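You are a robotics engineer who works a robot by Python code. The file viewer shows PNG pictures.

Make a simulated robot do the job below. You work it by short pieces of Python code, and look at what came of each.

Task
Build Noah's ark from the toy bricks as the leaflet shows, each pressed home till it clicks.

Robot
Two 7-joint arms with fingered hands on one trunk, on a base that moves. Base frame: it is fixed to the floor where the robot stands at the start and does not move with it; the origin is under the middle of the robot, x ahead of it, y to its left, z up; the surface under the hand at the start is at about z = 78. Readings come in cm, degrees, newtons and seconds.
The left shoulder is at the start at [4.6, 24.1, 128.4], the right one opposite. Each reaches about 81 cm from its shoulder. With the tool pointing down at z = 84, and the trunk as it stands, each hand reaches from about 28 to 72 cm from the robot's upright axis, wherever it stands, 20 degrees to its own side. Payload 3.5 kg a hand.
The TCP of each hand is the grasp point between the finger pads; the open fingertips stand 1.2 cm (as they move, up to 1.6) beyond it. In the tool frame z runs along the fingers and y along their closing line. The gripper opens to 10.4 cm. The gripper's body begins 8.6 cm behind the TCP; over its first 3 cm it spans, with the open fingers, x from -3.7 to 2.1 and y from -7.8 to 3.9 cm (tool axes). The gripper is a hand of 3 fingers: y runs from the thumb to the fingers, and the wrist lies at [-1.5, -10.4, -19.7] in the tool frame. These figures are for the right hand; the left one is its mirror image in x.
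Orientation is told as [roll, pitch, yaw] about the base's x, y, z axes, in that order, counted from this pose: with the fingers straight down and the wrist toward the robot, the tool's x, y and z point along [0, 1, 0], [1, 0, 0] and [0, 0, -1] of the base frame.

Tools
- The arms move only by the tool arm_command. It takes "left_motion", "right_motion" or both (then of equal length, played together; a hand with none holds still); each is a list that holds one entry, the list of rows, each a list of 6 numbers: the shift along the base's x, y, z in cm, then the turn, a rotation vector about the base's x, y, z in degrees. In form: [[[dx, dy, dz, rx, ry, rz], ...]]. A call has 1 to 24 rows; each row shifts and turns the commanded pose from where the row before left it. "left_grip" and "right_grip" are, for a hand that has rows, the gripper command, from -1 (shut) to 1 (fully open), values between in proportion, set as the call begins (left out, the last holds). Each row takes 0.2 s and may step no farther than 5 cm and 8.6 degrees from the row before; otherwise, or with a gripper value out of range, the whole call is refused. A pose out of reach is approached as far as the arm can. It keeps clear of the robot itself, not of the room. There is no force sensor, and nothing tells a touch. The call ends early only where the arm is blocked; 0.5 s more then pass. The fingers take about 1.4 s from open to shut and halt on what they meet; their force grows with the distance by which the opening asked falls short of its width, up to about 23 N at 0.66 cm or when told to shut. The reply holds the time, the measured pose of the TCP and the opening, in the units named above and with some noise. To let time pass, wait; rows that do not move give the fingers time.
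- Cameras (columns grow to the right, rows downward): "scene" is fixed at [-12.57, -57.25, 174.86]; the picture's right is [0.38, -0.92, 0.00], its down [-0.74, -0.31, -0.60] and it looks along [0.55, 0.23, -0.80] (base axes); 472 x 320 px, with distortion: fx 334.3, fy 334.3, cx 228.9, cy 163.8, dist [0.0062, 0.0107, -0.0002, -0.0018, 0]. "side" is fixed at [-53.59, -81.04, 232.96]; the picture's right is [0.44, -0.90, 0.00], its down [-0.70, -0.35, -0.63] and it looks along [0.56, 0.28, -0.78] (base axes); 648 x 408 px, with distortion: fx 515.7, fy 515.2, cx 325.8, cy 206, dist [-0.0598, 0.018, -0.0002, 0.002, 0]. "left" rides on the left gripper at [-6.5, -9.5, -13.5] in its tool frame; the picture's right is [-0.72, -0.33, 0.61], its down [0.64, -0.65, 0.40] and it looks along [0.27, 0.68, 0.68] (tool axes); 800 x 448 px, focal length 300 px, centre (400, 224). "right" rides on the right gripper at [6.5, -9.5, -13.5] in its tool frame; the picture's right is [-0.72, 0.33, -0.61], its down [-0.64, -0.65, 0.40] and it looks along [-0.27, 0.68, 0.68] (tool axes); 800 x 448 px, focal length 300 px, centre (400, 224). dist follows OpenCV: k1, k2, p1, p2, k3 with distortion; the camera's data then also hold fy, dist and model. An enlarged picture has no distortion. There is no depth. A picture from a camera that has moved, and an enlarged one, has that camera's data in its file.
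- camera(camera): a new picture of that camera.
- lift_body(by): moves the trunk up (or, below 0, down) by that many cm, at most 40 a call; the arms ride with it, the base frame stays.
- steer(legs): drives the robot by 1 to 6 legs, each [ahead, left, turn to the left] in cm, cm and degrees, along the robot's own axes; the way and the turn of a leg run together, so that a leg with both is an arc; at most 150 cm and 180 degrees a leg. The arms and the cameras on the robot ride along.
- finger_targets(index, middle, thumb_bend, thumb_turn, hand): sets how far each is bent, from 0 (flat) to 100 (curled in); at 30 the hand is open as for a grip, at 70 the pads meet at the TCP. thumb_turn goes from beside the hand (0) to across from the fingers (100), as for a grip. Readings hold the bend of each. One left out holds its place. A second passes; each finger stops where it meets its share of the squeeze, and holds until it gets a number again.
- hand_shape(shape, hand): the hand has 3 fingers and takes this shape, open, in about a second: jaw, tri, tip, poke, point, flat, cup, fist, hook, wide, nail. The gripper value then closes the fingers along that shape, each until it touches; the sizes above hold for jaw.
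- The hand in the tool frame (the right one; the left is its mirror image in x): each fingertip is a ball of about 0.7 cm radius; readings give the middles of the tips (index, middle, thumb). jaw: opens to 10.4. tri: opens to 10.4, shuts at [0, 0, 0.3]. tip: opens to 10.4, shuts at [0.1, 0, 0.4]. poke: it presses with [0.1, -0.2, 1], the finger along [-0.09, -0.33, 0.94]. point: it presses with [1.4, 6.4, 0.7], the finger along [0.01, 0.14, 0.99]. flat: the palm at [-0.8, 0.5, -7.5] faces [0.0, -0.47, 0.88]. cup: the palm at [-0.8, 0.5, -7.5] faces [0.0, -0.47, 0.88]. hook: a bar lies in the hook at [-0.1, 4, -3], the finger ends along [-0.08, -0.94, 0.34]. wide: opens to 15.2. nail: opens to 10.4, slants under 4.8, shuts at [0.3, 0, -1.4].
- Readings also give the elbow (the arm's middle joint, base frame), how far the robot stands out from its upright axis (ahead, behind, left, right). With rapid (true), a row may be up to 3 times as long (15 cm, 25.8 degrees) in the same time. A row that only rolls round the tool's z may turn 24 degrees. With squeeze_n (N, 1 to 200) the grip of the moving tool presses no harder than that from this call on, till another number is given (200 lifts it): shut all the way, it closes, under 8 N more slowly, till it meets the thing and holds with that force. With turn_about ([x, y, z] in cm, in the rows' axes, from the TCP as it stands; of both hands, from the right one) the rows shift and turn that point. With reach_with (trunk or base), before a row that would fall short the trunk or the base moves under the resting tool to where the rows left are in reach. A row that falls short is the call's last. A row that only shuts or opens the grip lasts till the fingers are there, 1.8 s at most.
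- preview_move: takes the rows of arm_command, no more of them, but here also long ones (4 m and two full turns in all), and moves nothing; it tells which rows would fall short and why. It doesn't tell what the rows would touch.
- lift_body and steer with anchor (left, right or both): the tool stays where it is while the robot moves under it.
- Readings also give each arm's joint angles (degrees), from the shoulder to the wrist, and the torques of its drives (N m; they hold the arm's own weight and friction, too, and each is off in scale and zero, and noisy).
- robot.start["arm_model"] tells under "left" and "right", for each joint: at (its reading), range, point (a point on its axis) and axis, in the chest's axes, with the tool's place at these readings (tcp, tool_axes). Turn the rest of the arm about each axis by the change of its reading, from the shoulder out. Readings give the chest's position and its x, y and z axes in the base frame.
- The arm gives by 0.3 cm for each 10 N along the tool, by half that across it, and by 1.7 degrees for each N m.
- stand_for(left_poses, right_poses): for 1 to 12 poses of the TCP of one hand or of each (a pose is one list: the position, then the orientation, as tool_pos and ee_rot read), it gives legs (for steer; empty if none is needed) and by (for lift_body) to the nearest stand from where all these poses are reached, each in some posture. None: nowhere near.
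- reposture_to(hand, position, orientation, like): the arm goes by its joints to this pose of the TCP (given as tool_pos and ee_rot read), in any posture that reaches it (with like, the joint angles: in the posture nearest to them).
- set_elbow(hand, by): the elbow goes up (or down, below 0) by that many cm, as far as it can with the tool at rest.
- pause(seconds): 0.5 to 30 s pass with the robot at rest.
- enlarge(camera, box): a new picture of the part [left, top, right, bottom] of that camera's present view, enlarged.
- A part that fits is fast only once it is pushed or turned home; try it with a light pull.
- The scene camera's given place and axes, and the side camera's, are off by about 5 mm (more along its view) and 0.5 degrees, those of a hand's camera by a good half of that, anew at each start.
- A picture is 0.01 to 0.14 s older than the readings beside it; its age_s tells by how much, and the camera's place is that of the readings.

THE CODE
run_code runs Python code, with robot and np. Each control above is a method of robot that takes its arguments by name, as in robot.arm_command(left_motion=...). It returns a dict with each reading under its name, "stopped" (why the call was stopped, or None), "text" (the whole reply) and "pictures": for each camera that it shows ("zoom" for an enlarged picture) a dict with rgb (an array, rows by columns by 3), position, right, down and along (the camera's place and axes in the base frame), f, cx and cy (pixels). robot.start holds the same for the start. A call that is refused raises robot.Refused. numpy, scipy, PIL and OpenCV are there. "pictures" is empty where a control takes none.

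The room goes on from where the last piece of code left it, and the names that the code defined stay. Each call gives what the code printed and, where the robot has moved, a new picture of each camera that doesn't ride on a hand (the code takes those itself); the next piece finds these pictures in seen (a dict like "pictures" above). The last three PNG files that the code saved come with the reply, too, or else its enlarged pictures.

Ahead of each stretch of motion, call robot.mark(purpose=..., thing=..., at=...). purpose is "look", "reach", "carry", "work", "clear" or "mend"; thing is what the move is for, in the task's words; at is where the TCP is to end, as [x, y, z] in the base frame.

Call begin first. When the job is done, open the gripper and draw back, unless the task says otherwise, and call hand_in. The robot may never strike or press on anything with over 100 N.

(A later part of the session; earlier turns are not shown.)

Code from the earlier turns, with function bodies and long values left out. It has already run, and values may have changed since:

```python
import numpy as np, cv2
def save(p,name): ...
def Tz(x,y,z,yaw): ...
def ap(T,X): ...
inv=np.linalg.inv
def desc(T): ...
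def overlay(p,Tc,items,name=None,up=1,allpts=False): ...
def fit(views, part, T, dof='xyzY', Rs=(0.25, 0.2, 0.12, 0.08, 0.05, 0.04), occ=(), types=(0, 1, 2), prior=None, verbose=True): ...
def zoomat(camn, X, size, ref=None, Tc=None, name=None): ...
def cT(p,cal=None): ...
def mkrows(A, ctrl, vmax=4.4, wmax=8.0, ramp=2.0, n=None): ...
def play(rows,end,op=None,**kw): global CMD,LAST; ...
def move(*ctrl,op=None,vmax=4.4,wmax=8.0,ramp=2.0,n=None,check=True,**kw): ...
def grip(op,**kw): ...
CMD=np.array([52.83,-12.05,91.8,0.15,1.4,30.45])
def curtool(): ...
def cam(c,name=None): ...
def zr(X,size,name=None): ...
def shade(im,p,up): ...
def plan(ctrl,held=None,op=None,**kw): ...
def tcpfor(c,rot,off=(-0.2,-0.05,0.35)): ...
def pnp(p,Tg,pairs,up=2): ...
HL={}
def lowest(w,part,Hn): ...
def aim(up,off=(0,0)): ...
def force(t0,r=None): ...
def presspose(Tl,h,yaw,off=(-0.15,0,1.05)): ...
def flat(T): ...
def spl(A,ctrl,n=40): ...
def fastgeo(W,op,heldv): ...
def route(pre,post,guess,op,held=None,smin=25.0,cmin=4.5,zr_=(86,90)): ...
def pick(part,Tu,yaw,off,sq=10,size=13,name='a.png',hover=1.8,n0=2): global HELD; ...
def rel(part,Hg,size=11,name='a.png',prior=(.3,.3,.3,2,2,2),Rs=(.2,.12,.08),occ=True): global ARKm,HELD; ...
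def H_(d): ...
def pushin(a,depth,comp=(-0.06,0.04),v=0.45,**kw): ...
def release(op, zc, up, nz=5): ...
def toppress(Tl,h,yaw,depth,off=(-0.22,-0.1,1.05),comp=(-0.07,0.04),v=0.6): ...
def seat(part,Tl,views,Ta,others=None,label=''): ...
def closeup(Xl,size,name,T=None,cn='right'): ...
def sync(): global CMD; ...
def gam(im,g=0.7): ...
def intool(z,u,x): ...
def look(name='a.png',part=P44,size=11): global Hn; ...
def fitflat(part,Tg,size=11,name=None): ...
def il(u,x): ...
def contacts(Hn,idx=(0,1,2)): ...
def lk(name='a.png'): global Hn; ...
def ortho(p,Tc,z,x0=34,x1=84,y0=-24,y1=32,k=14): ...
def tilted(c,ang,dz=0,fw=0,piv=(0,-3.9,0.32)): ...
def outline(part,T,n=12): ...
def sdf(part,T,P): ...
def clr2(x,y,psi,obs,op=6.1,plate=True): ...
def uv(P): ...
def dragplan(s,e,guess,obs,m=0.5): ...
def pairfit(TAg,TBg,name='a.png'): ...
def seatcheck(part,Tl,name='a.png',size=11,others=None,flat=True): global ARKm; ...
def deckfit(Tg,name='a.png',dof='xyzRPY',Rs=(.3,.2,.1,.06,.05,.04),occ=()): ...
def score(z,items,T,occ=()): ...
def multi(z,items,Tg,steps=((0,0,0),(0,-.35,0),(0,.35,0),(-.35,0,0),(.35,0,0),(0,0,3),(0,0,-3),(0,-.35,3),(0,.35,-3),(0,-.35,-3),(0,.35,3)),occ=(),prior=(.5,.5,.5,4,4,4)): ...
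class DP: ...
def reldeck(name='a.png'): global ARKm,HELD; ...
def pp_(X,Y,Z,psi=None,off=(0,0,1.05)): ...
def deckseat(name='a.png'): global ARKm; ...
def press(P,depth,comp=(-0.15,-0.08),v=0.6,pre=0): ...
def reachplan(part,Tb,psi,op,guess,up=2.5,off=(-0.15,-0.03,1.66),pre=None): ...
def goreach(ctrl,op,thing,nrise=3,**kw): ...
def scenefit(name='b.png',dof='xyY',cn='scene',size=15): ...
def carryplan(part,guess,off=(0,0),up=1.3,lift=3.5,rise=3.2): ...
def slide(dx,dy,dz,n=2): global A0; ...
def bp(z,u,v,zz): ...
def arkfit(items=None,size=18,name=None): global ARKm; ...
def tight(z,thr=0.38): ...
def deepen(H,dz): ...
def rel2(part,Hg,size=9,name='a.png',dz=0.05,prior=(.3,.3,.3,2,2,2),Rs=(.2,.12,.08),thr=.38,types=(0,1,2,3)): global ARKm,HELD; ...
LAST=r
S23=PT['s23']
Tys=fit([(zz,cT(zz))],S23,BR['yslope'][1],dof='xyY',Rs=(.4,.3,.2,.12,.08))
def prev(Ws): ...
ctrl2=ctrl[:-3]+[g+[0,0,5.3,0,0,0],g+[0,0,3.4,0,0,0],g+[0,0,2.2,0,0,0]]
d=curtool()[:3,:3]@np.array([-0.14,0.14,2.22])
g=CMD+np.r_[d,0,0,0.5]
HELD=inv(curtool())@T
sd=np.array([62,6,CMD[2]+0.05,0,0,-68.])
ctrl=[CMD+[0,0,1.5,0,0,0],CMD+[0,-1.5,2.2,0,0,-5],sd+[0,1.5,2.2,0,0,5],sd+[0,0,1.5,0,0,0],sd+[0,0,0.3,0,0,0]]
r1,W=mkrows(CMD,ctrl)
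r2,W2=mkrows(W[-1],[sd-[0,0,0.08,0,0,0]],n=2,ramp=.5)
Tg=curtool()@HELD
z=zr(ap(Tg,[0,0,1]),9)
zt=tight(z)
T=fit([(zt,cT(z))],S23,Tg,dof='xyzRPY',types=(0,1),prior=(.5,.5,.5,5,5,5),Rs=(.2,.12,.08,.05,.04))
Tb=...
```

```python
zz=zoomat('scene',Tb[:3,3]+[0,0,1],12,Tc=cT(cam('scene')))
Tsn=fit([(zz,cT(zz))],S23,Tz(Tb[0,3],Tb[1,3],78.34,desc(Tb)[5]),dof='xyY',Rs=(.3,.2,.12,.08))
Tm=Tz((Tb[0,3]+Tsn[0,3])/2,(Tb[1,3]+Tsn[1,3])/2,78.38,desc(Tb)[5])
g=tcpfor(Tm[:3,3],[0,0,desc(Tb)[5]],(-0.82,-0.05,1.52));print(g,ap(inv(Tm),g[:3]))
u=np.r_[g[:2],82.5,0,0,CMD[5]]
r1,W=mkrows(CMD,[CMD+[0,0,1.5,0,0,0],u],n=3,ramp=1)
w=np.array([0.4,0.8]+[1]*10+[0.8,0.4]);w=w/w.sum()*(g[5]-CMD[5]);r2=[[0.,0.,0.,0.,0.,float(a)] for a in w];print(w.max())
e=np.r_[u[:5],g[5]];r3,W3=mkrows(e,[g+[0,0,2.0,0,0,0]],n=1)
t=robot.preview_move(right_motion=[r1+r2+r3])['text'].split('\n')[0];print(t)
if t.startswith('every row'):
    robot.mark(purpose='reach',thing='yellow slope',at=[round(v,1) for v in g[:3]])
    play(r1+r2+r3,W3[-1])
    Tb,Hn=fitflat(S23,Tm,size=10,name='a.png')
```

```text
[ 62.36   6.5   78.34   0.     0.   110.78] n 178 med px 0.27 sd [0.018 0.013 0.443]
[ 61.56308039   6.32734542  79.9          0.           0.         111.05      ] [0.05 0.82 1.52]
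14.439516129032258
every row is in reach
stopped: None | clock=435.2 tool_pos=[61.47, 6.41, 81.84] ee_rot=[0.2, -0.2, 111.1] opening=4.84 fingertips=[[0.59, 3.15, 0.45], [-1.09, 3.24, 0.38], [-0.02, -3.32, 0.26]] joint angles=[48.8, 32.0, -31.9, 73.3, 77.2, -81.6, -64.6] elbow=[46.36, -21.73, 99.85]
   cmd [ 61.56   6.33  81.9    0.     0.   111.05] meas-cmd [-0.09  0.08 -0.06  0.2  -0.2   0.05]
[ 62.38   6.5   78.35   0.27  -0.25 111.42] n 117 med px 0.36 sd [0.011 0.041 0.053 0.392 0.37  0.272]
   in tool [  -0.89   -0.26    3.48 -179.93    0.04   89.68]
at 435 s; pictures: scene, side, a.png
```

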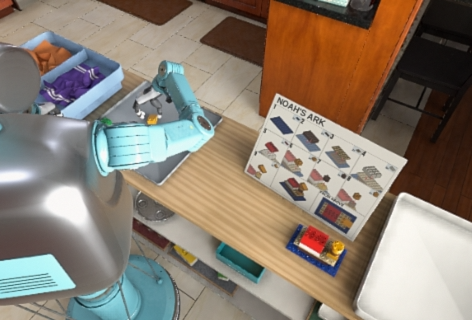

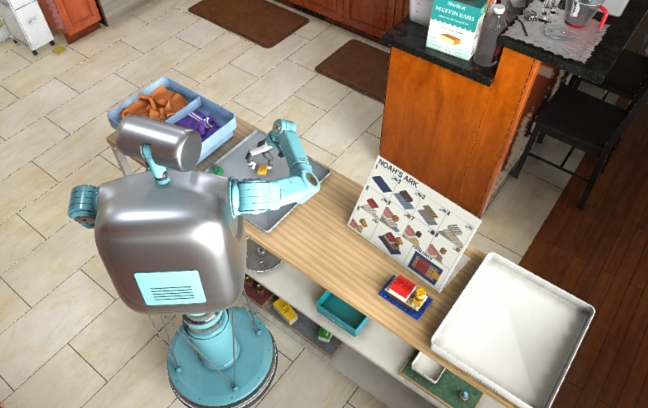

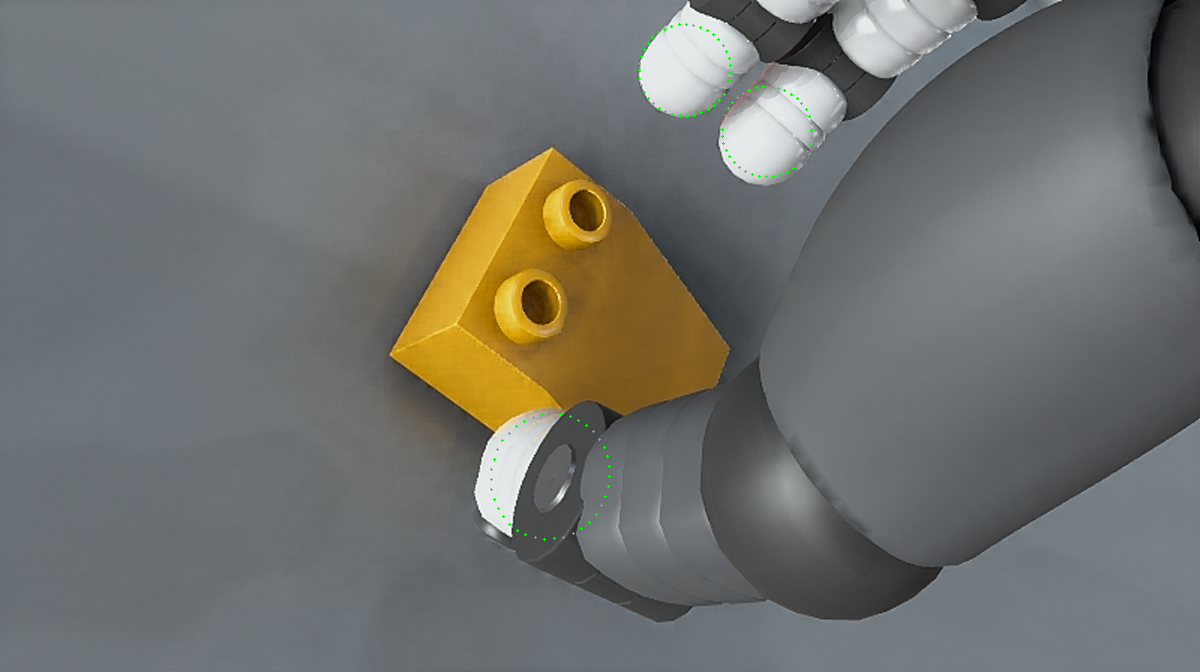

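```python
d=curtool()[:3,:3]@np.array([0.02,-0.14,1.88]);g=CMD+np.r_[d,0,0,0.2]
move(g,n=3,ramp=1.0)
grip(0,squeeze_n=7)
cam('right');z=zr(ap(Tb,[0,0,1]),9);zt=tight(z);HL['z']=z
T=fit([(zt,cT(z))],S23,Tb,dof='xyzY',types=(0,1),prior=(.5,.5,.1,5,5,5),Rs=(.3,.2,.12,.08))
T=fit([(zt,cT(z))],S23,T,dof='xyzRPY',types=(0,1,2,3),prior=(.5,.5,.5,5,5,5),Rs=(.08,.05,.04));HELD=inv(curtool())@T;print(desc(HELD))
save(shade(overlay(zt,cT(z),[(S23,T)],None,2),zt,2),'a.png')
TGT=Tz(5.6,0,8.96,90);ARK=Tz(34.28,-66.53,77.98,-101.35)
ctrl,h,ok=carryplan(S23,[[55,-15,87,65],[47,-34,90,28],[40,-52,92.5,5]],off=(0,0),up=1.3,rise=2.6)
print(h)
```

```text
stopped: None | clock=436.2 tool_pos=[61.55, 6.27, 80.09] ee_rot=[0.2, -0.2, 111.0] opening=4.84 fingertips=[[0.59, 3.15, 0.45], [-1.09, 3.24, 0.38], [-0.02, -3.32, 0.26]] joint angles=[47.8, 31.2, -32.2, 70.9, 76.8, -80.0, -66.9] elbow=[45.7, -21.64, 99.47]
   cmd [ 61.59   6.19  80.02   0.     0.   111.25] meas-cmd [-0.04  0.08  0.07  0.2  -0.2  -0.25]
stopped: None | clock=437.8 tool_pos=[61.56, 6.25, 80.1] ee_rot=[0.2, -0.2, 111.0] opening=2.82 fingertips=[[0.56, 1.97, 0.43], [-1.07, 2.03, 0.33], [0.0, -2.2, 0.27]] joint angles=[47.8, 31.2, -32.2, 70.9, 76.7, -80.0, -66.8] elbow=[45.7, -21.64, 99.47]
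   cmd [ 61.59   6.19  80.02   0.     0.   111.25] meas-cmd [-0.03  0.06  0.08  0.2  -0.2  -0.25]
[ 62.42   6.66  78.21   0.27  -0.25 111.23] n 89 med px 0.34 sd [0.014 0.094 0.105 0.425]
[ 62.42   6.44  78.41   0.04   0.87 110.73] n 107 med px 0.35 sd [0.01  0.056 0.061 0.371 0.343 0.27 ]
[ -0.88  -0.14   1.68 179.84  -1.07  90.28]
[[52.9, -17.9, 87.0, 70.3], [47.5, -32.7, 90.0, 46.3], [42.1, -47.4, 92.4, 23.1]]
rows 22 swd min/max 30.4 52.8 at [ 49.4 -27.5  88.9   0.    0.   54.7] leaflet 7.7 at [ 47.9 -31.6  89.7   0.    0.   48.2]
every row is in reach
[[61.6, 6.2, 111.2, 78.3], [61.6, 6.2, 111.2, 79.4], [61.2, 5.2, 109.5, 82.3], [59.8, 1.2, 102.7, 83.4], [58.3, -2.9, 95.8, 83.9], [56.8, -7.0, 88.8, 84.4], [55.3, -11.1, 81.9, 84.8], [53.9, -15.2, 75.0, 85.3], [52.4, -19.3, 68.1, 85.9], [50.9, -23.4, 61.4, 86.5], [49.4, -27.5, 54.7, 87.2], [47.9, -31.6, 48.2, 88.0], [46.4, -35.6, 41.7, 88.7], [44.9, -39.7, 35.3, 89.4], [43.4, -43.8, 29.0, 89.9], [41.9, -47.9, 22.8, 90.3], [40.4, -52.0, 16.7, 90.6], [38.9, -56.1, 10.7, 90.8], [37.4, -60.3, 4.7, 91.0], [35.9, -64.4, -1.3, 91.0], [34.4, -68.5, -7.2, 90.7], [33.5, -71.1, -11.0, 89.3], [33.4, -71.2, -11.1, 88.2]]
[ 33.4485186  -71.1797975   89.92911384   0.15590267  -1.06853932 -11.07653778]
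at 438 s; pictures: scene, side, a.png
```

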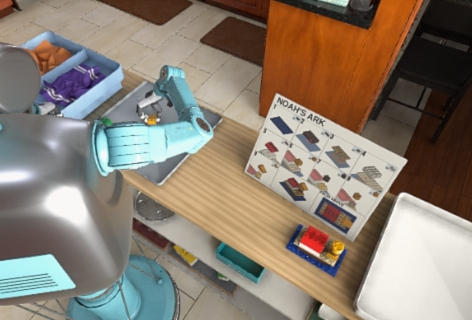

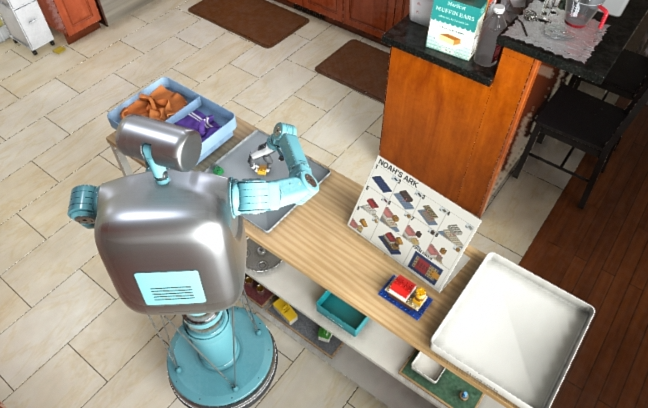

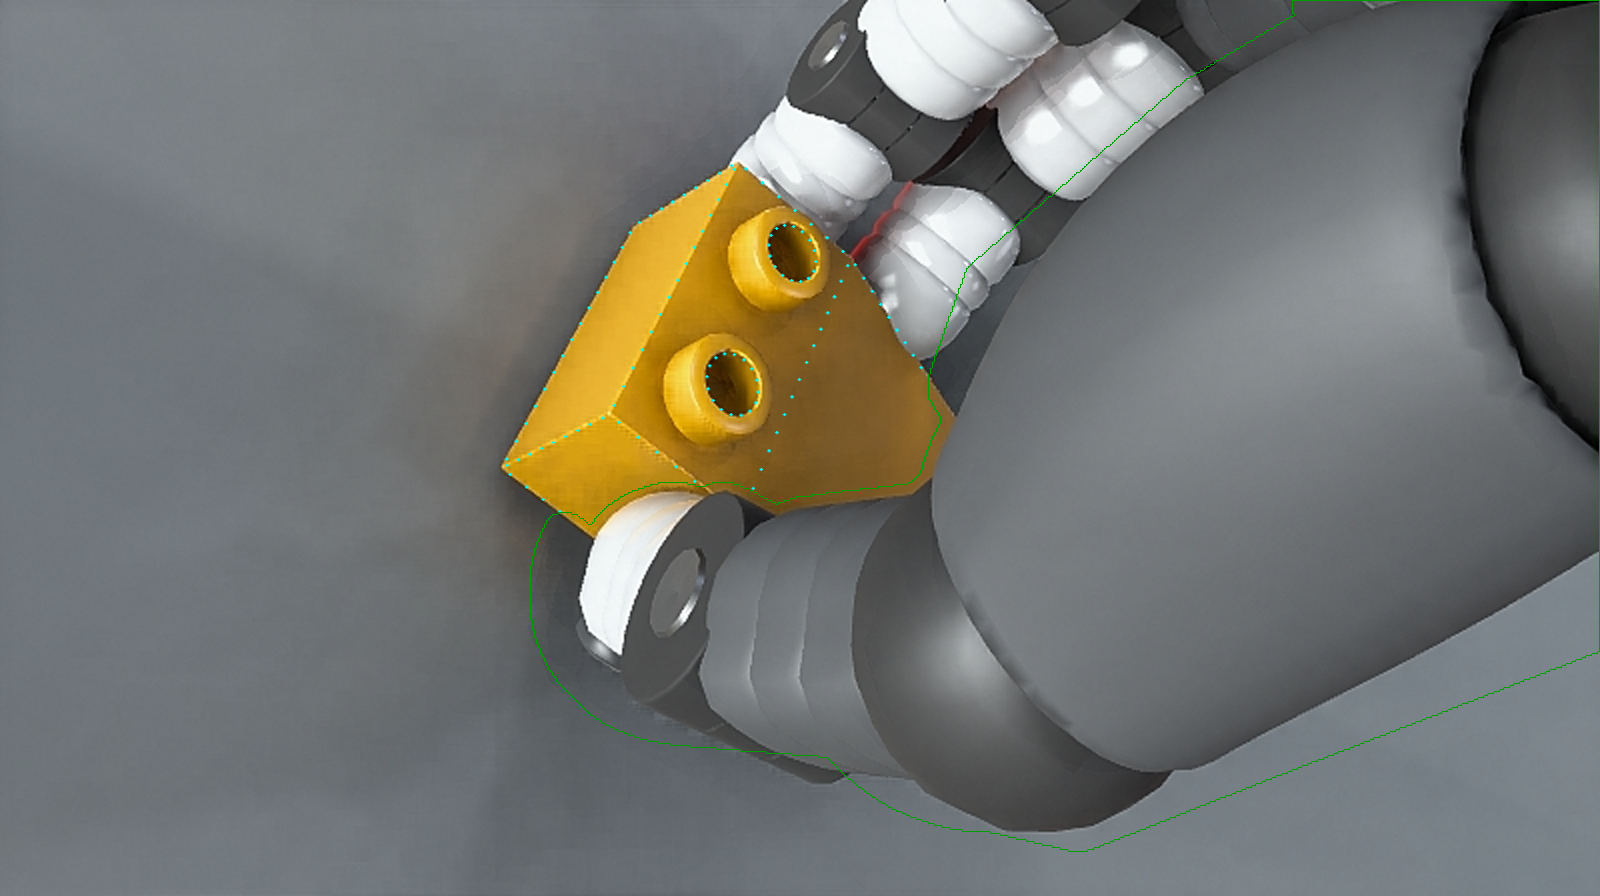

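```python
robot.mark(purpose='carry',thing='yellow slope',at=[round(v,1) for v in (h[:3]-[0,0,1.0])])
move(*ctrl,ramp=2.5)
t0=LAST['right_joint torques']
Rl=rel2(S23,HELD,dz=0.03)
```

```text
stopped: None | clock=442.8 tool_pos=[33.59, -71.23, 89.75] ee_rot=[0.2, -1.4, -11.1] opening=2.82 fingertips=[[0.63, 1.96, 0.25], [-1.07, 2.03, 0.33], [0.0, -2.2, 0.27]] joint angles=[-52.3, 30.0, 101.1, 60.9, 85.7, -75.6, -54.5] elbow=[12.39, -44.83, 106.71]
   cmd [ 33.45 -71.18  89.93   0.16  -1.07 -11.08] meas-cmd [ 0.14 -0.05 -0.18  0.04 -0.33 -0.02]
[ 33.27 -72.01  88.11   1.6   -1.31 -12.49] n 115 med px 0.36 sd [0.041 0.028 0.053 0.309 0.364 0.262]
   ark [  34.37  -66.57   78.      0.06   -0.21 -101.38] n 1913 med 0.32 sd [0.004 0.004 0.009 0.046 0.045 0.03 ]
   held [  -0.85   -0.18    1.66 -178.64   -0.08   91.39] 
   REL [ 5.6   0.03 10.06  1.81 -1.25 88.88] target [ 5.6   0.    8.96  0.    0.   90.  ]
at 443 s; pictures: scene, side, a.png
```

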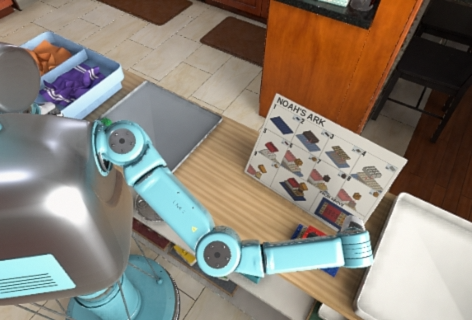

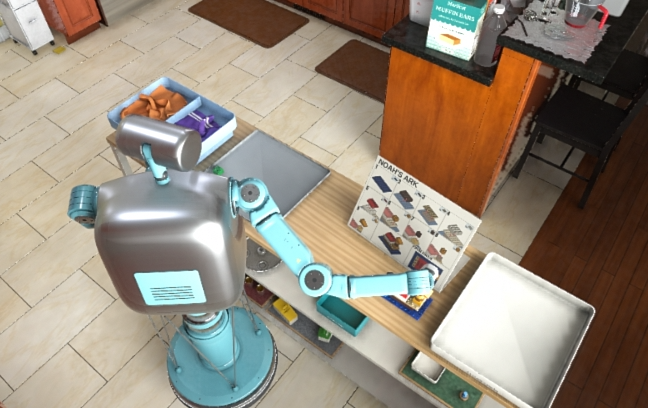

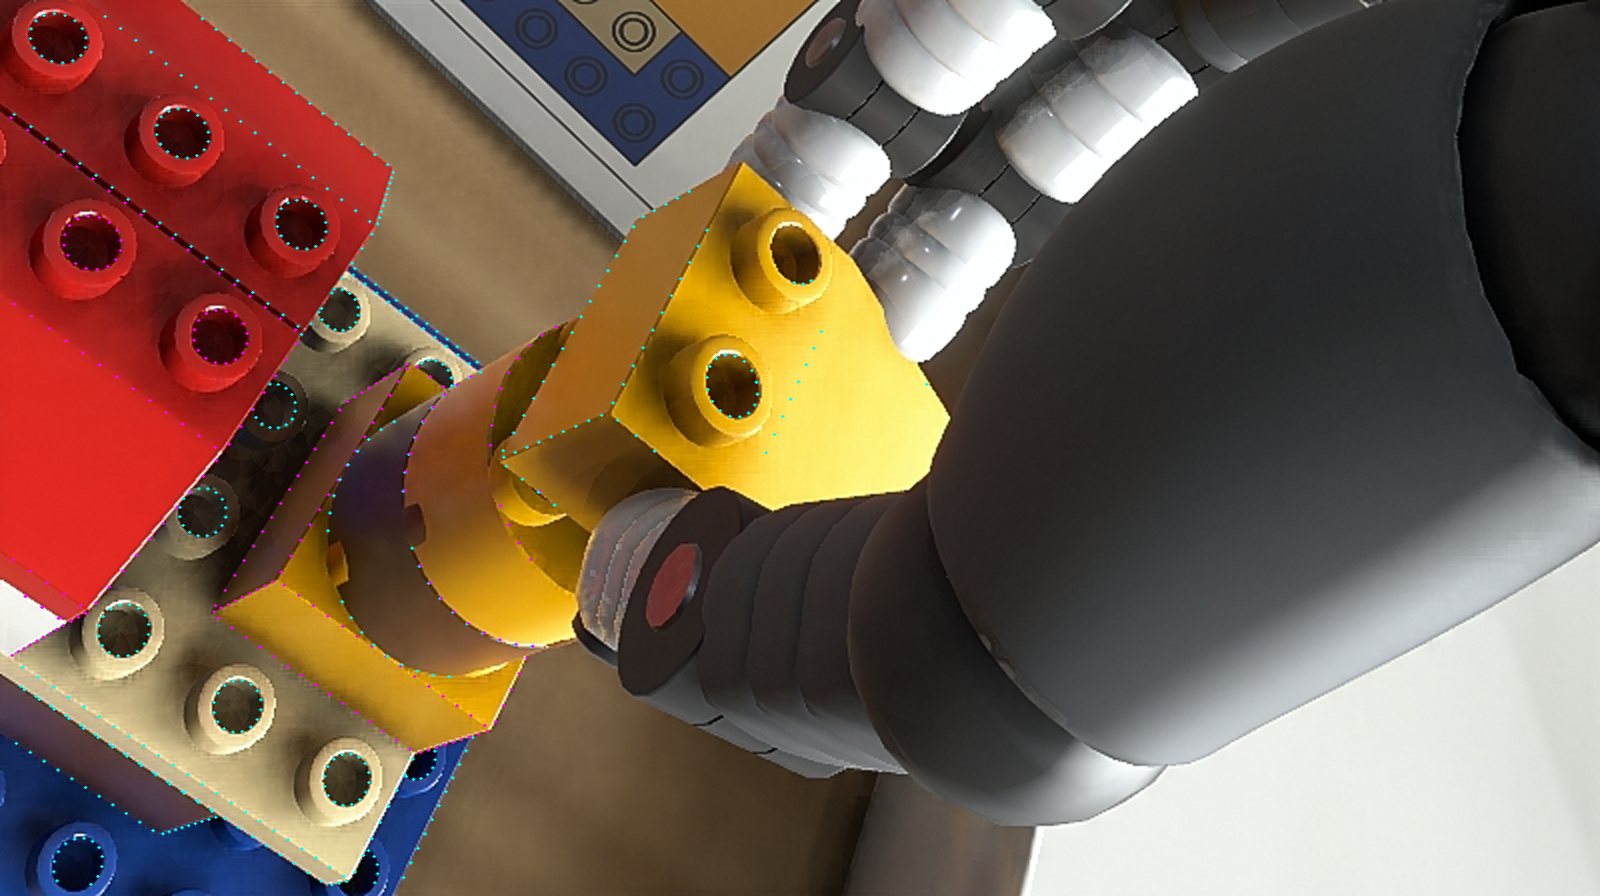

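```python
a=aim(0.6,(-0.02,0));print(a-CMD)
move(a,n=3,ramp=1,check=False)
Rl=rel2(S23,deepen(HELD,-.03),dz=0.03);print(force(t0))
```

```text
[ 0.00627231  0.07489216 -0.53207081 -1.77621607  1.29329631  1.11311782]
stopped: None | clock=443.8 tool_pos=[33.35, -71.04, 89.32] ee_rot=[-1.4, 0.3, -10.1] opening=2.82 fingertips=[[0.63, 1.96, 0.25], [-1.07, 2.03, 0.33], [0.0, -2.2, 0.27]] joint angles=[-52.4, 29.3, 99.9, 63.1, 84.3, -75.0, -54.2] elbow=[12.27, -44.47, 106.36]
   cmd [ 33.45 -71.1   89.4   -1.62   0.22  -9.96] meas-cmd [-0.1   0.06 -0.08  0.22  0.08 -0.14]
[ 33.   -71.87  87.71   0.03   0.25 -11.35] n 118 med px 0.43 sd [0.035 0.026 0.048 0.332 0.321 0.279]
   ark [  34.19  -66.56   77.95   -0.17   -0.13 -101.32] n 1917 med 0.32 sd [0.004 0.004 0.009 0.043 0.044 0.029]
   held [  -0.85   -0.17    1.66 -178.56    0.02   91.25] 
   REL [ 5.48 -0.14  9.73  0.16  0.08 89.97] target [ 5.6   0.    8.96  0.    0.   90.  ]
(array([ 0.3, -1.2, -0.6]), -0.1)
at 444 s; pictures: scene, side, a.png
```

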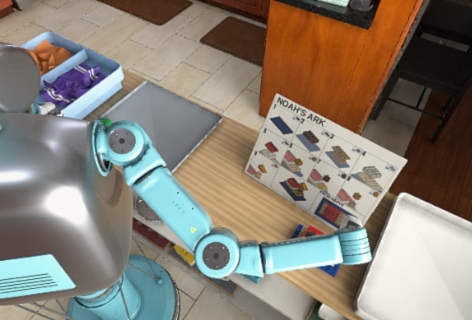

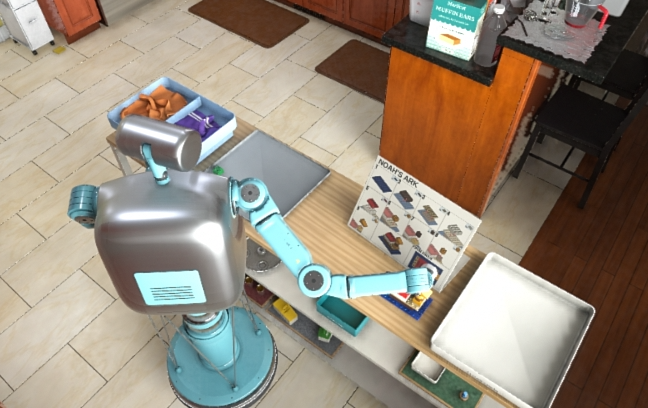

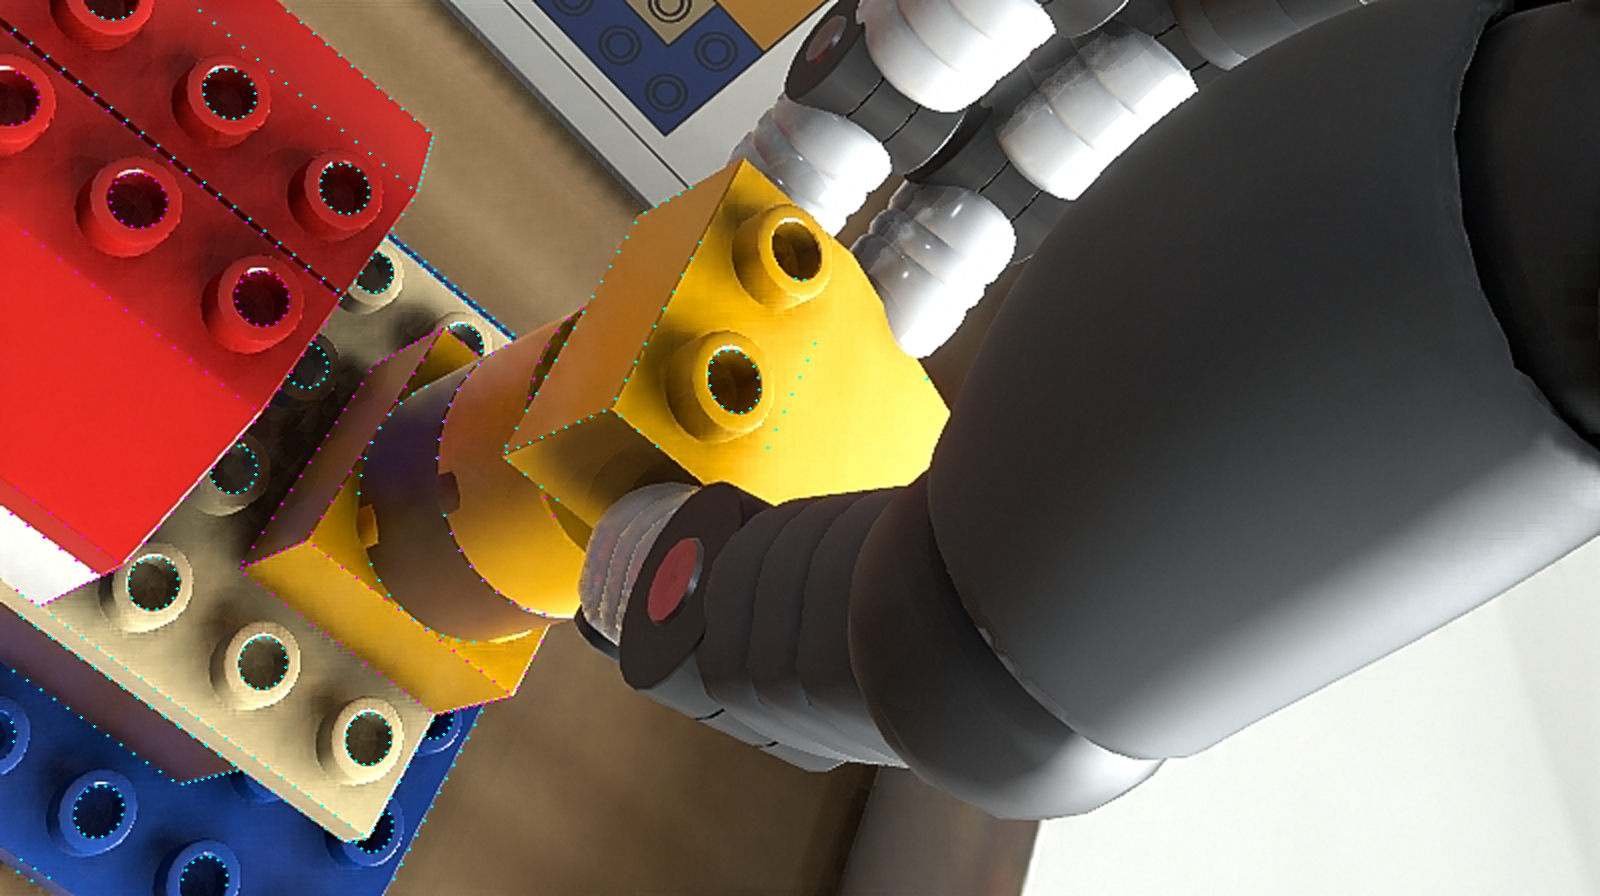

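```python
a=aim(0.55,(-0.03,-0.04));a[3:6]=CMD[3:6];print(a-CMD)
move(a,n=2,ramp=.5,check=False)
Rl=rel2(S23,deepen(HELD,-.03),dz=0.05);print(force(t0))
```

```text
[ 0.07692683 -0.10319648 -0.2188635   0.          0.          0.        ]
stopped: None | clock=444.5 tool_pos=[33.52, -71.05, 89.11] ee_rot=[-1.4, 0.3, -10.1] opening=2.82 fingertips=[[0.63, 1.96, 0.25], [-1.07, 2.03, 0.33], [0.0, -2.2, 0.27]] joint angles=[-52.1, 29.7, 99.7, 62.4, 84.3, -74.8, -54.5] elbow=[12.28, -44.79, 106.33]
   cmd [ 33.53 -71.21  89.18  -1.62   0.22  -9.96] meas-cmd [-0.01  0.16 -0.07  0.22  0.08 -0.14]
[ 33.15 -71.87  87.52  -0.17   0.45 -11.32] n 115 med px 0.39 sd [0.058 0.039 0.074 0.308 0.44  0.292]
   ark [  34.19  -66.48   77.96   -0.18   -0.16 -101.36] n 1895 med 0.33 sd [0.004 0.004 0.009 0.045 0.047 0.03 ]
   held [  -0.86   -0.18    1.66 -178.77   -0.18   91.22] 
   REL [ 5.55  0.05  9.5  -0.01  0.26 90.04] target [ 5.6   0.    8.96  0.    0.   90.  ]
(array([ 0.1, -1.7, -0.6]), -0.0)
at 445 s; pictures: scene, side, a.png
```

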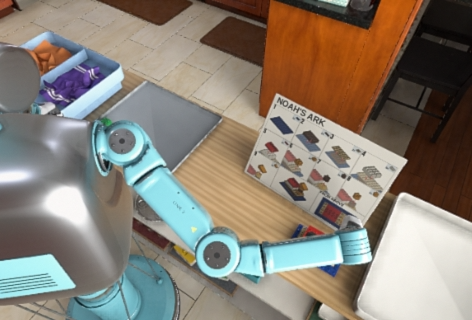

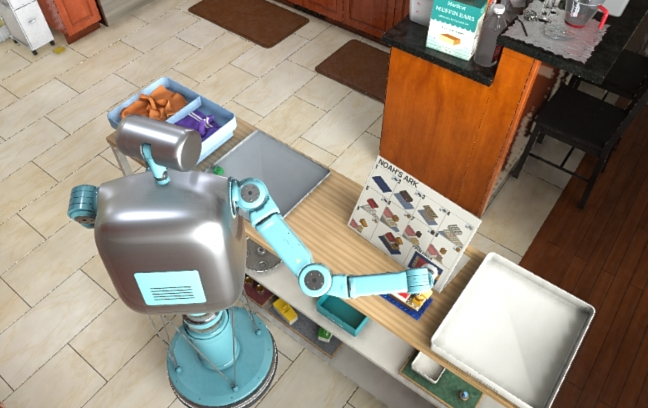

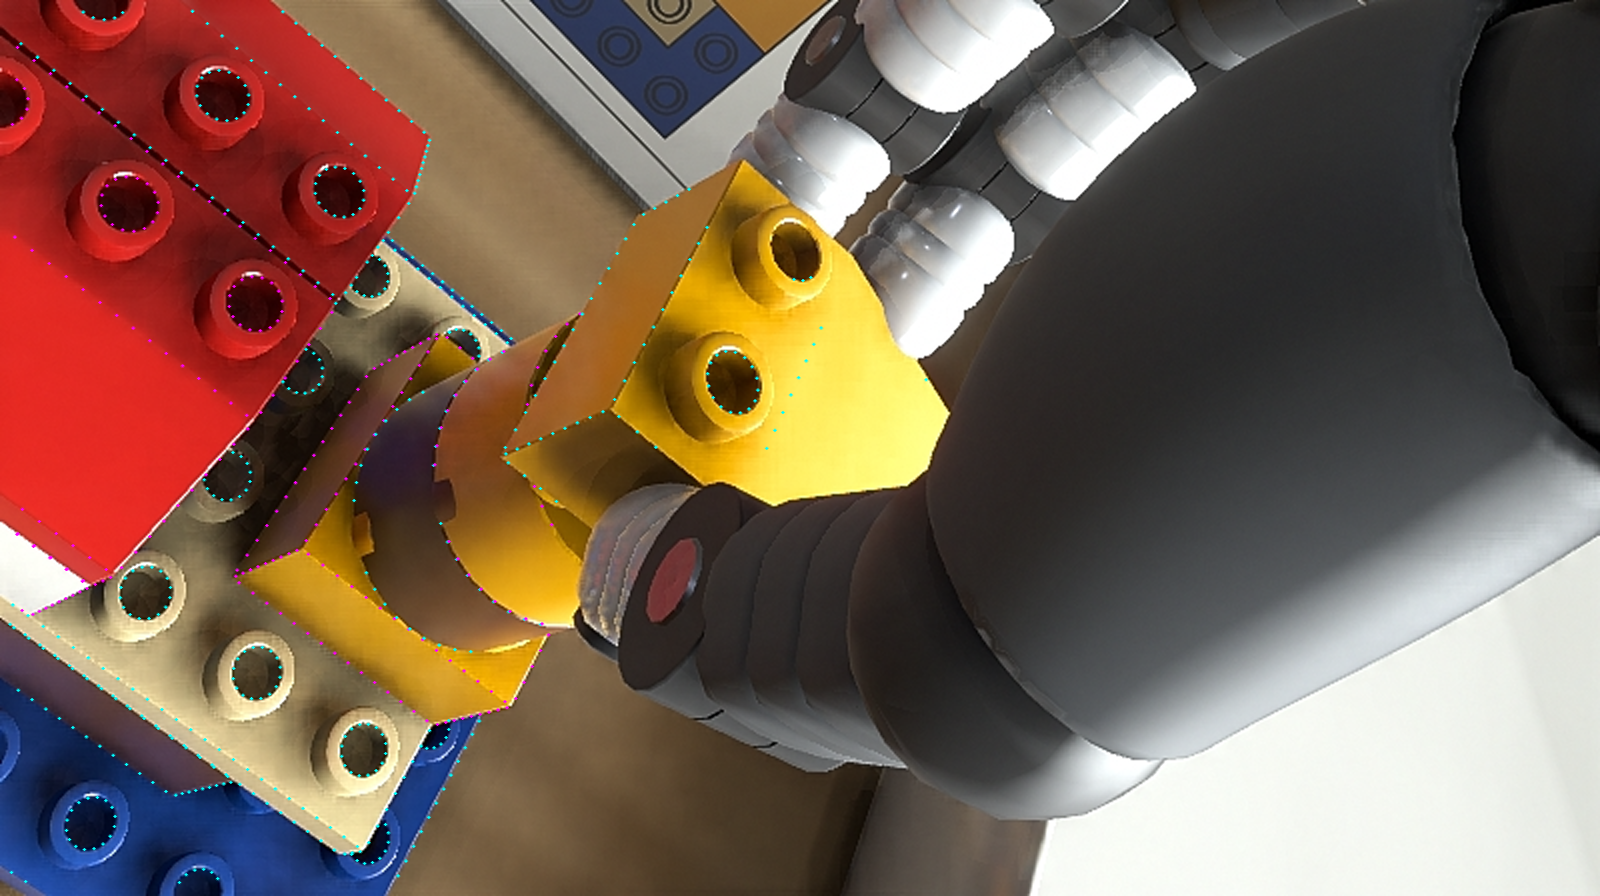

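```python
t0=LAST['right_joint torques']
A0=aim(0.43,(-0.02,-0.01));A0[3:6]=CMD[3:6];print(A0-CMD)
pushin(A0,0.55,comp=(-0.06,0.04))
Rl=rel2(S23,deepen(HELD,-.05),dz=0.05)
```

```text
[-0.07080673 -0.02059783 -0.10552822  0.          0.          0.        ]
stopped: None | clock=445.7 tool_pos=[33.46, -71.16, 88.79] ee_rot=[-1.5, 0.2, -10.1] opening=2.57 fingertips=[[0.61, 1.98, 0.5], [-1.11, 2.01, 0.25], [0.0, -2.2, 0.27]] joint angles=[-51.7, 29.5, 99.4, 62.2, 84.2, -74.5, -54.9] elbow=[12.3, -44.47, 106.32]
   cmd [ 33.43 -71.21  88.52  -1.62   0.22  -9.96] meas-cmd [ 0.03  0.05  0.27  0.12 -0.02 -0.14]
   force (array([-0.2,  1.6, -5. ]), -5.7)
[ 33.11 -72.03  87.26  -1.02  -0.05 -11.48] n 118 med px 0.36 sd [0.044 0.03  0.057 0.318 0.344 0.287]
   ark [  34.2   -66.59   77.95   -0.24   -0.17 -101.26] n 1894 med 0.32 sd [0.004 0.004 0.009 0.044 0.049 0.029]
   held [  -0.91   -0.16    1.61 -179.52    0.22   91.39] 
   REL [ 5.6  -0.01  9.24 -0.85 -0.29 89.78] target [ 5.6   0.    8.96  0.    0.   90.  ]
at 446 s; pictures: scene, side, a.png
```

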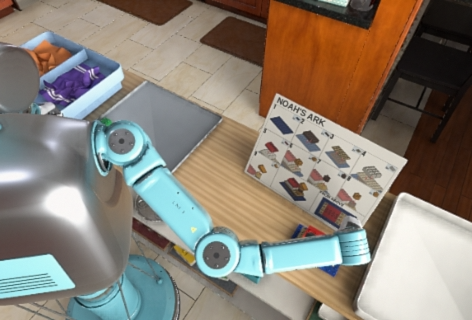

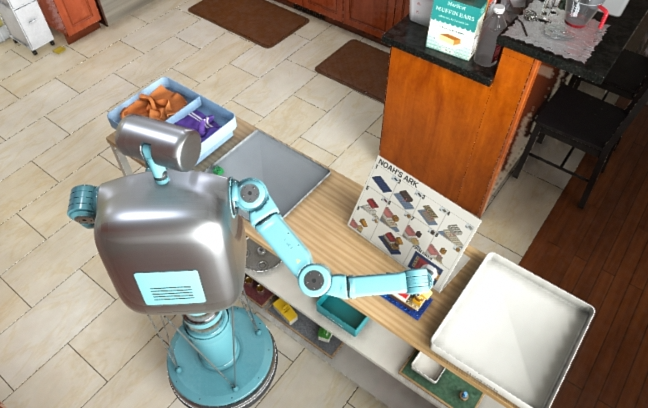

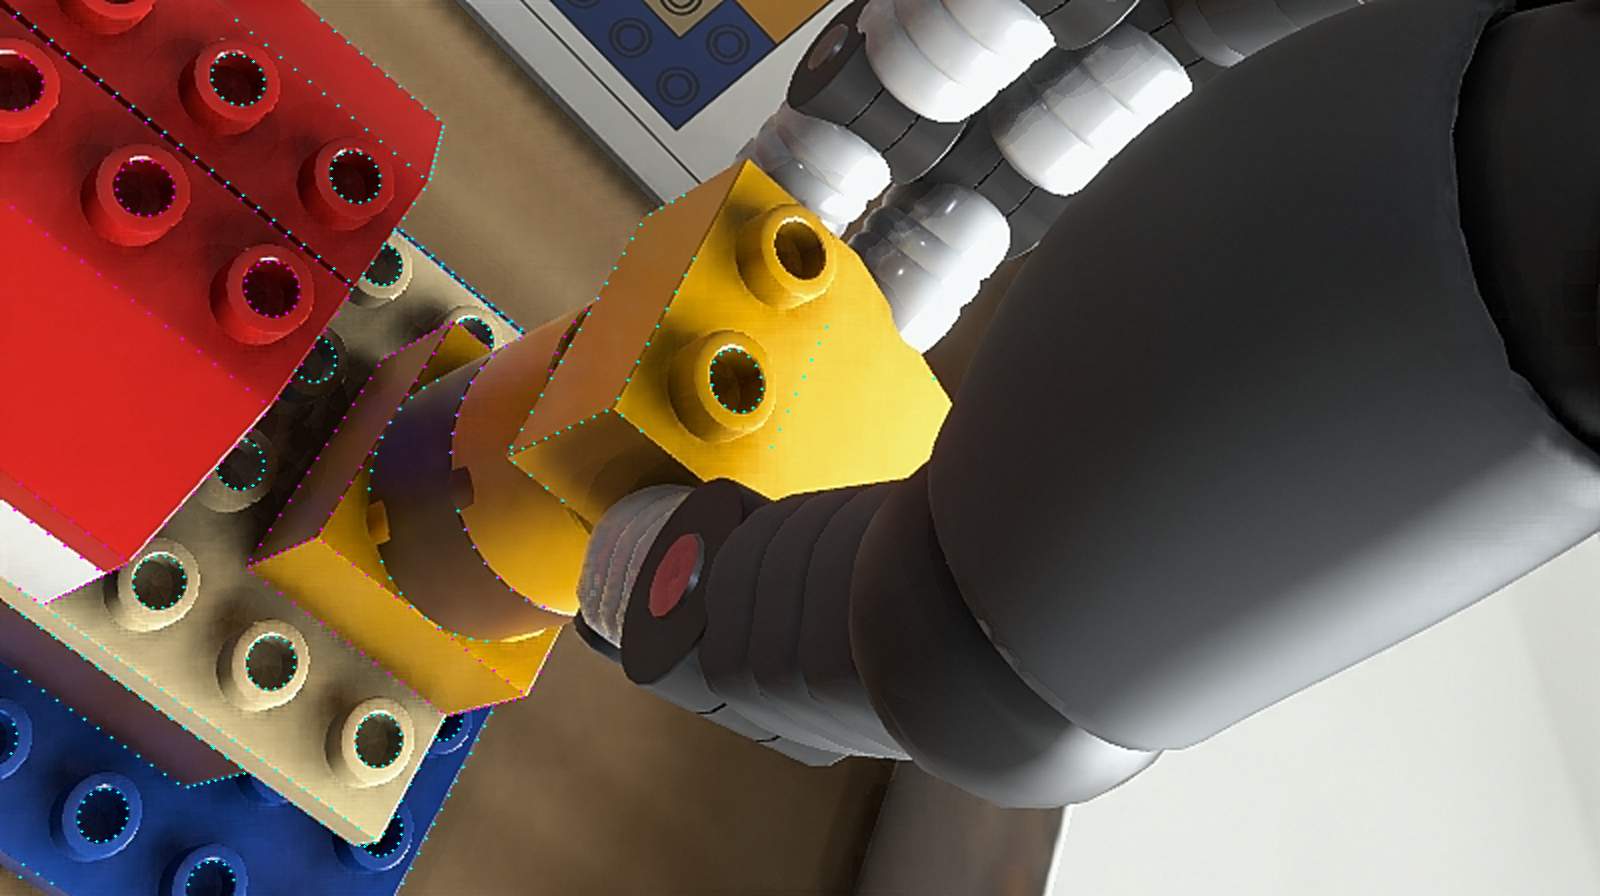

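```python
robot.mark(purpose='work',thing='yellow slope',at=[33.5,-71.2,88.4])
r2,W2=mkrows(CMD,[CMD+[-0.06,0.04,-1.1,0,0,0]],vmax=0.4,ramp=1)
play([[0.]*6]*2+r2,W2[-1],0,squeeze_n=16);print(force(t0))
Rl=rel2(S23,deepen(HELD,-.05)@Tz(0,0,0.1,0),dz=0.05)
closeup([4,-.8,8.5],5,'b.png')
```

```text
stopped: None | clock=447.3 tool_pos=[33.51, -70.98, 88.46] ee_rot=[-1.7, -0.3, -10.1] opening=2.62 fingertips=[[0.49, 1.92, 0.43], [-1.1, 1.78, 0.25], [-0.09, -2.26, 0.31]] joint angles=[-51.1, 29.3, 98.9, 62.3, 83.9, -73.7, -55.3] elbow=[12.61, -44.56, 105.89]
   cmd [ 33.37 -71.17  87.42  -1.62   0.22  -9.96] meas-cmd [ 0.14  0.19  1.04 -0.08 -0.52 -0.14]
(array([ -0.2,   3.5, -17.3]), -18.5)
[ 33.14 -71.9   87.05   0.01  -0.23 -11.54] n 115 med px 0.46 sd [0.042 0.033 0.054 0.356 0.335 0.306]
   ark [  34.26  -66.45   78.07    0.01   -0.02 -101.22] n 1876 med 0.32 sd [0.004 0.004 0.009 0.044 0.05  0.028]
   held [  -0.96   -0.18    1.49 -178.3    -0.12   91.43] 
   REL [ 5.6  -0.    8.92  0.03 -0.22 89.69] target [ 5.6   0.    8.96  0.    0.   90.  ]
at 447 s; pictures: scene, side, a.png, b.png
```

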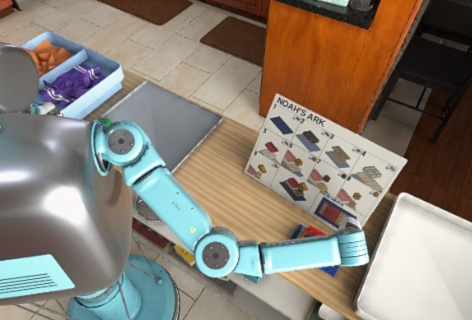

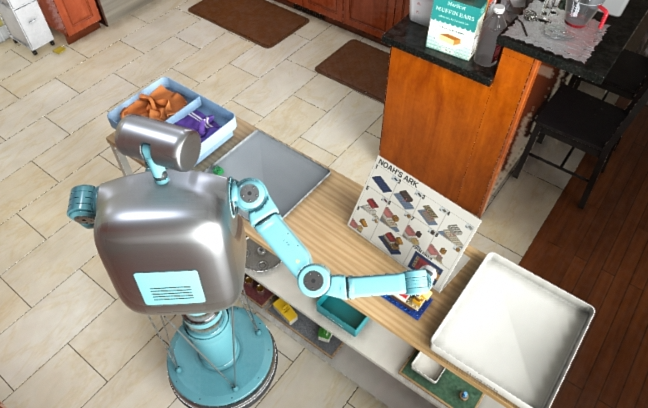

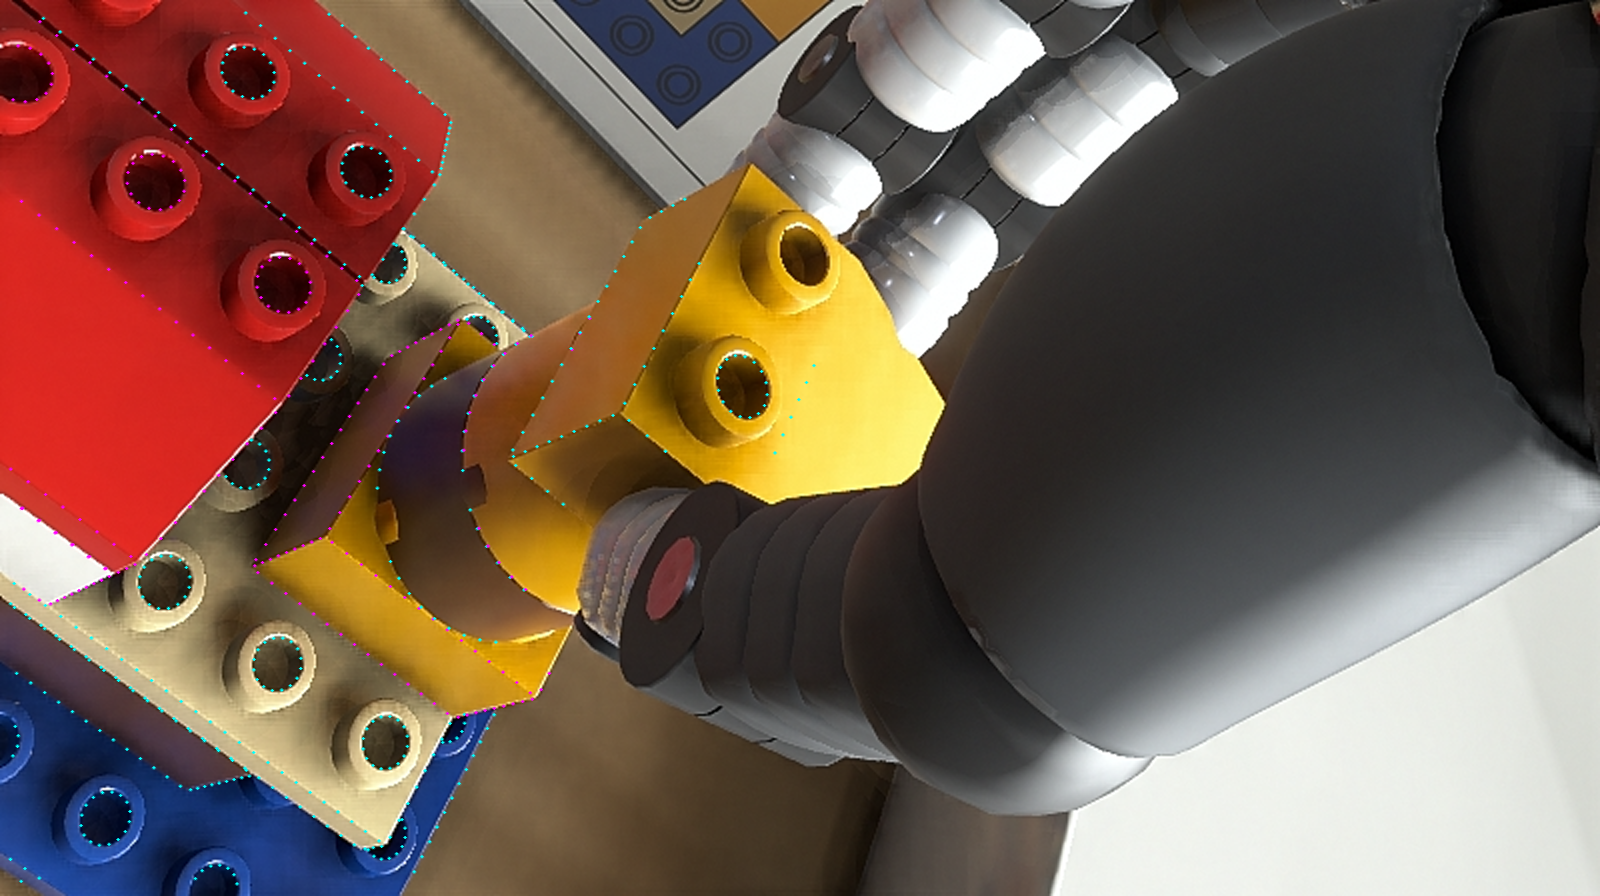

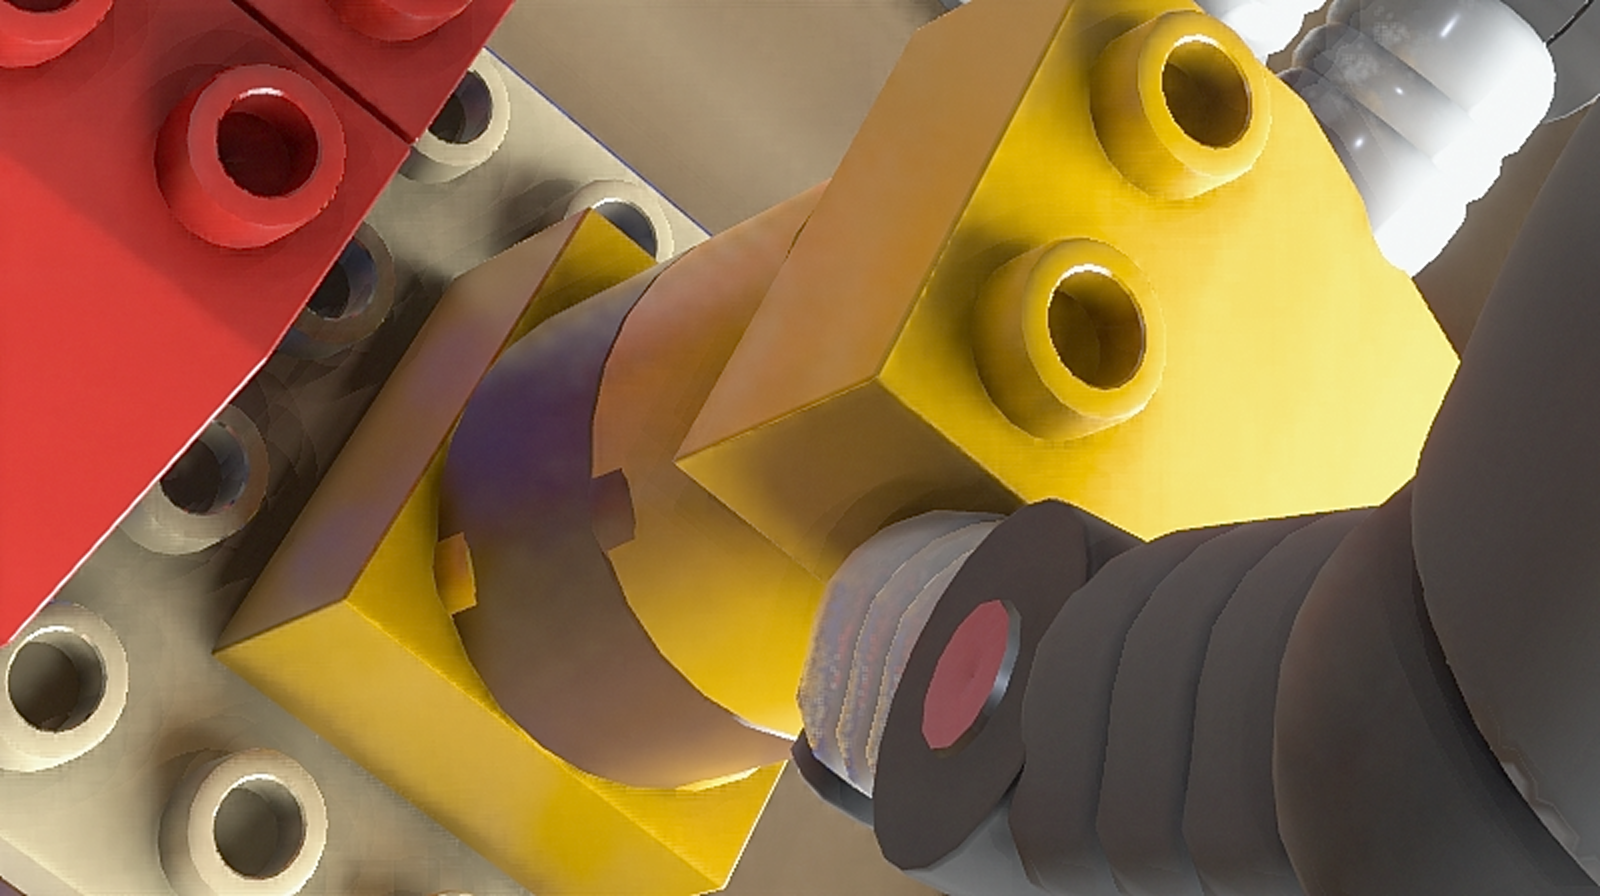

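```python
r1,W=mkrows(CMD,[CMD+[-0.02,0.01,-0.35,0,0,0]],n=2,ramp=.5);play(r1,W[-1]);print(force(t0))
u=CMD.copy();u[:2]=A0[:2]+[0.02,0.02];u[2]=88.9
move(u,vmax=0.5,ramp=1,check=False);print(force(t0))
Rl=rel2(S23,deepen(HELD,-.05),dz=0.05)
closeup([4,-.8,6],8,'b.png')
```

```text
stopped: None | clock=448.0 tool_pos=[33.54, -70.98, 88.26] ee_rot=[-1.9, -0.3, -10.0] opening=2.62 fingertips=[[0.52, 1.83, 0.35], [-1.1, 1.78, 0.25], [-0.09, -2.26, 0.31]] joint angles=[-50.9, 29.3, 98.8, 62.1, 83.8, -73.5, -55.6] elbow=[12.49, -44.41, 105.92]
   cmd [ 33.35 -71.16  87.07  -1.62   0.22  -9.96] meas-cmd [ 0.19  0.18  1.19 -0.28 -0.52 -0.04]
(array([  0.3,   1.9, -22.4]), -22.8)
stopped: None | clock=449.5 tool_pos=[33.36, -71.09, 88.81] ee_rot=[-1.5, 0.3, -10.1] opening=2.53 fingertips=[[0.49, 1.98, 0.48], [-1.12, 1.93, 0.37], [0.0, -2.23, 0.36]] joint angles=[-51.9, 29.3, 99.4, 62.8, 84.0, -74.5, -54.5] elbow=[12.17, -44.61, 106.23]
   cmd [ 33.48 -71.21  88.9   -1.62   0.22  -9.96] meas-cmd [-0.12  0.12 -0.09  0.12  0.08 -0.14]
(array([-1.1,  1.7,  2.8]), 1.6)
[ 32.96 -72.03  87.4   -1.75   0.23 -11.37] n 116 med px 0.42 sd [0.042 0.032 0.054 0.327 0.35  0.288]
   ark [  33.94  -66.83   78.25   -0.44   -1.84 -101.05] n 1896 med 0.32 sd [0.004 0.004 0.009 0.044 0.05  0.029]
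   held [ -0.98  -0.19   1.48 179.76   0.04  91.27] 
   REL [ 5.6  -0.    8.93  0.1  -0.2  89.69] target [ 5.6   0.    8.96  0.    0.   90.  ]
at 450 s; pictures: scene, side, a.png, b.png
```

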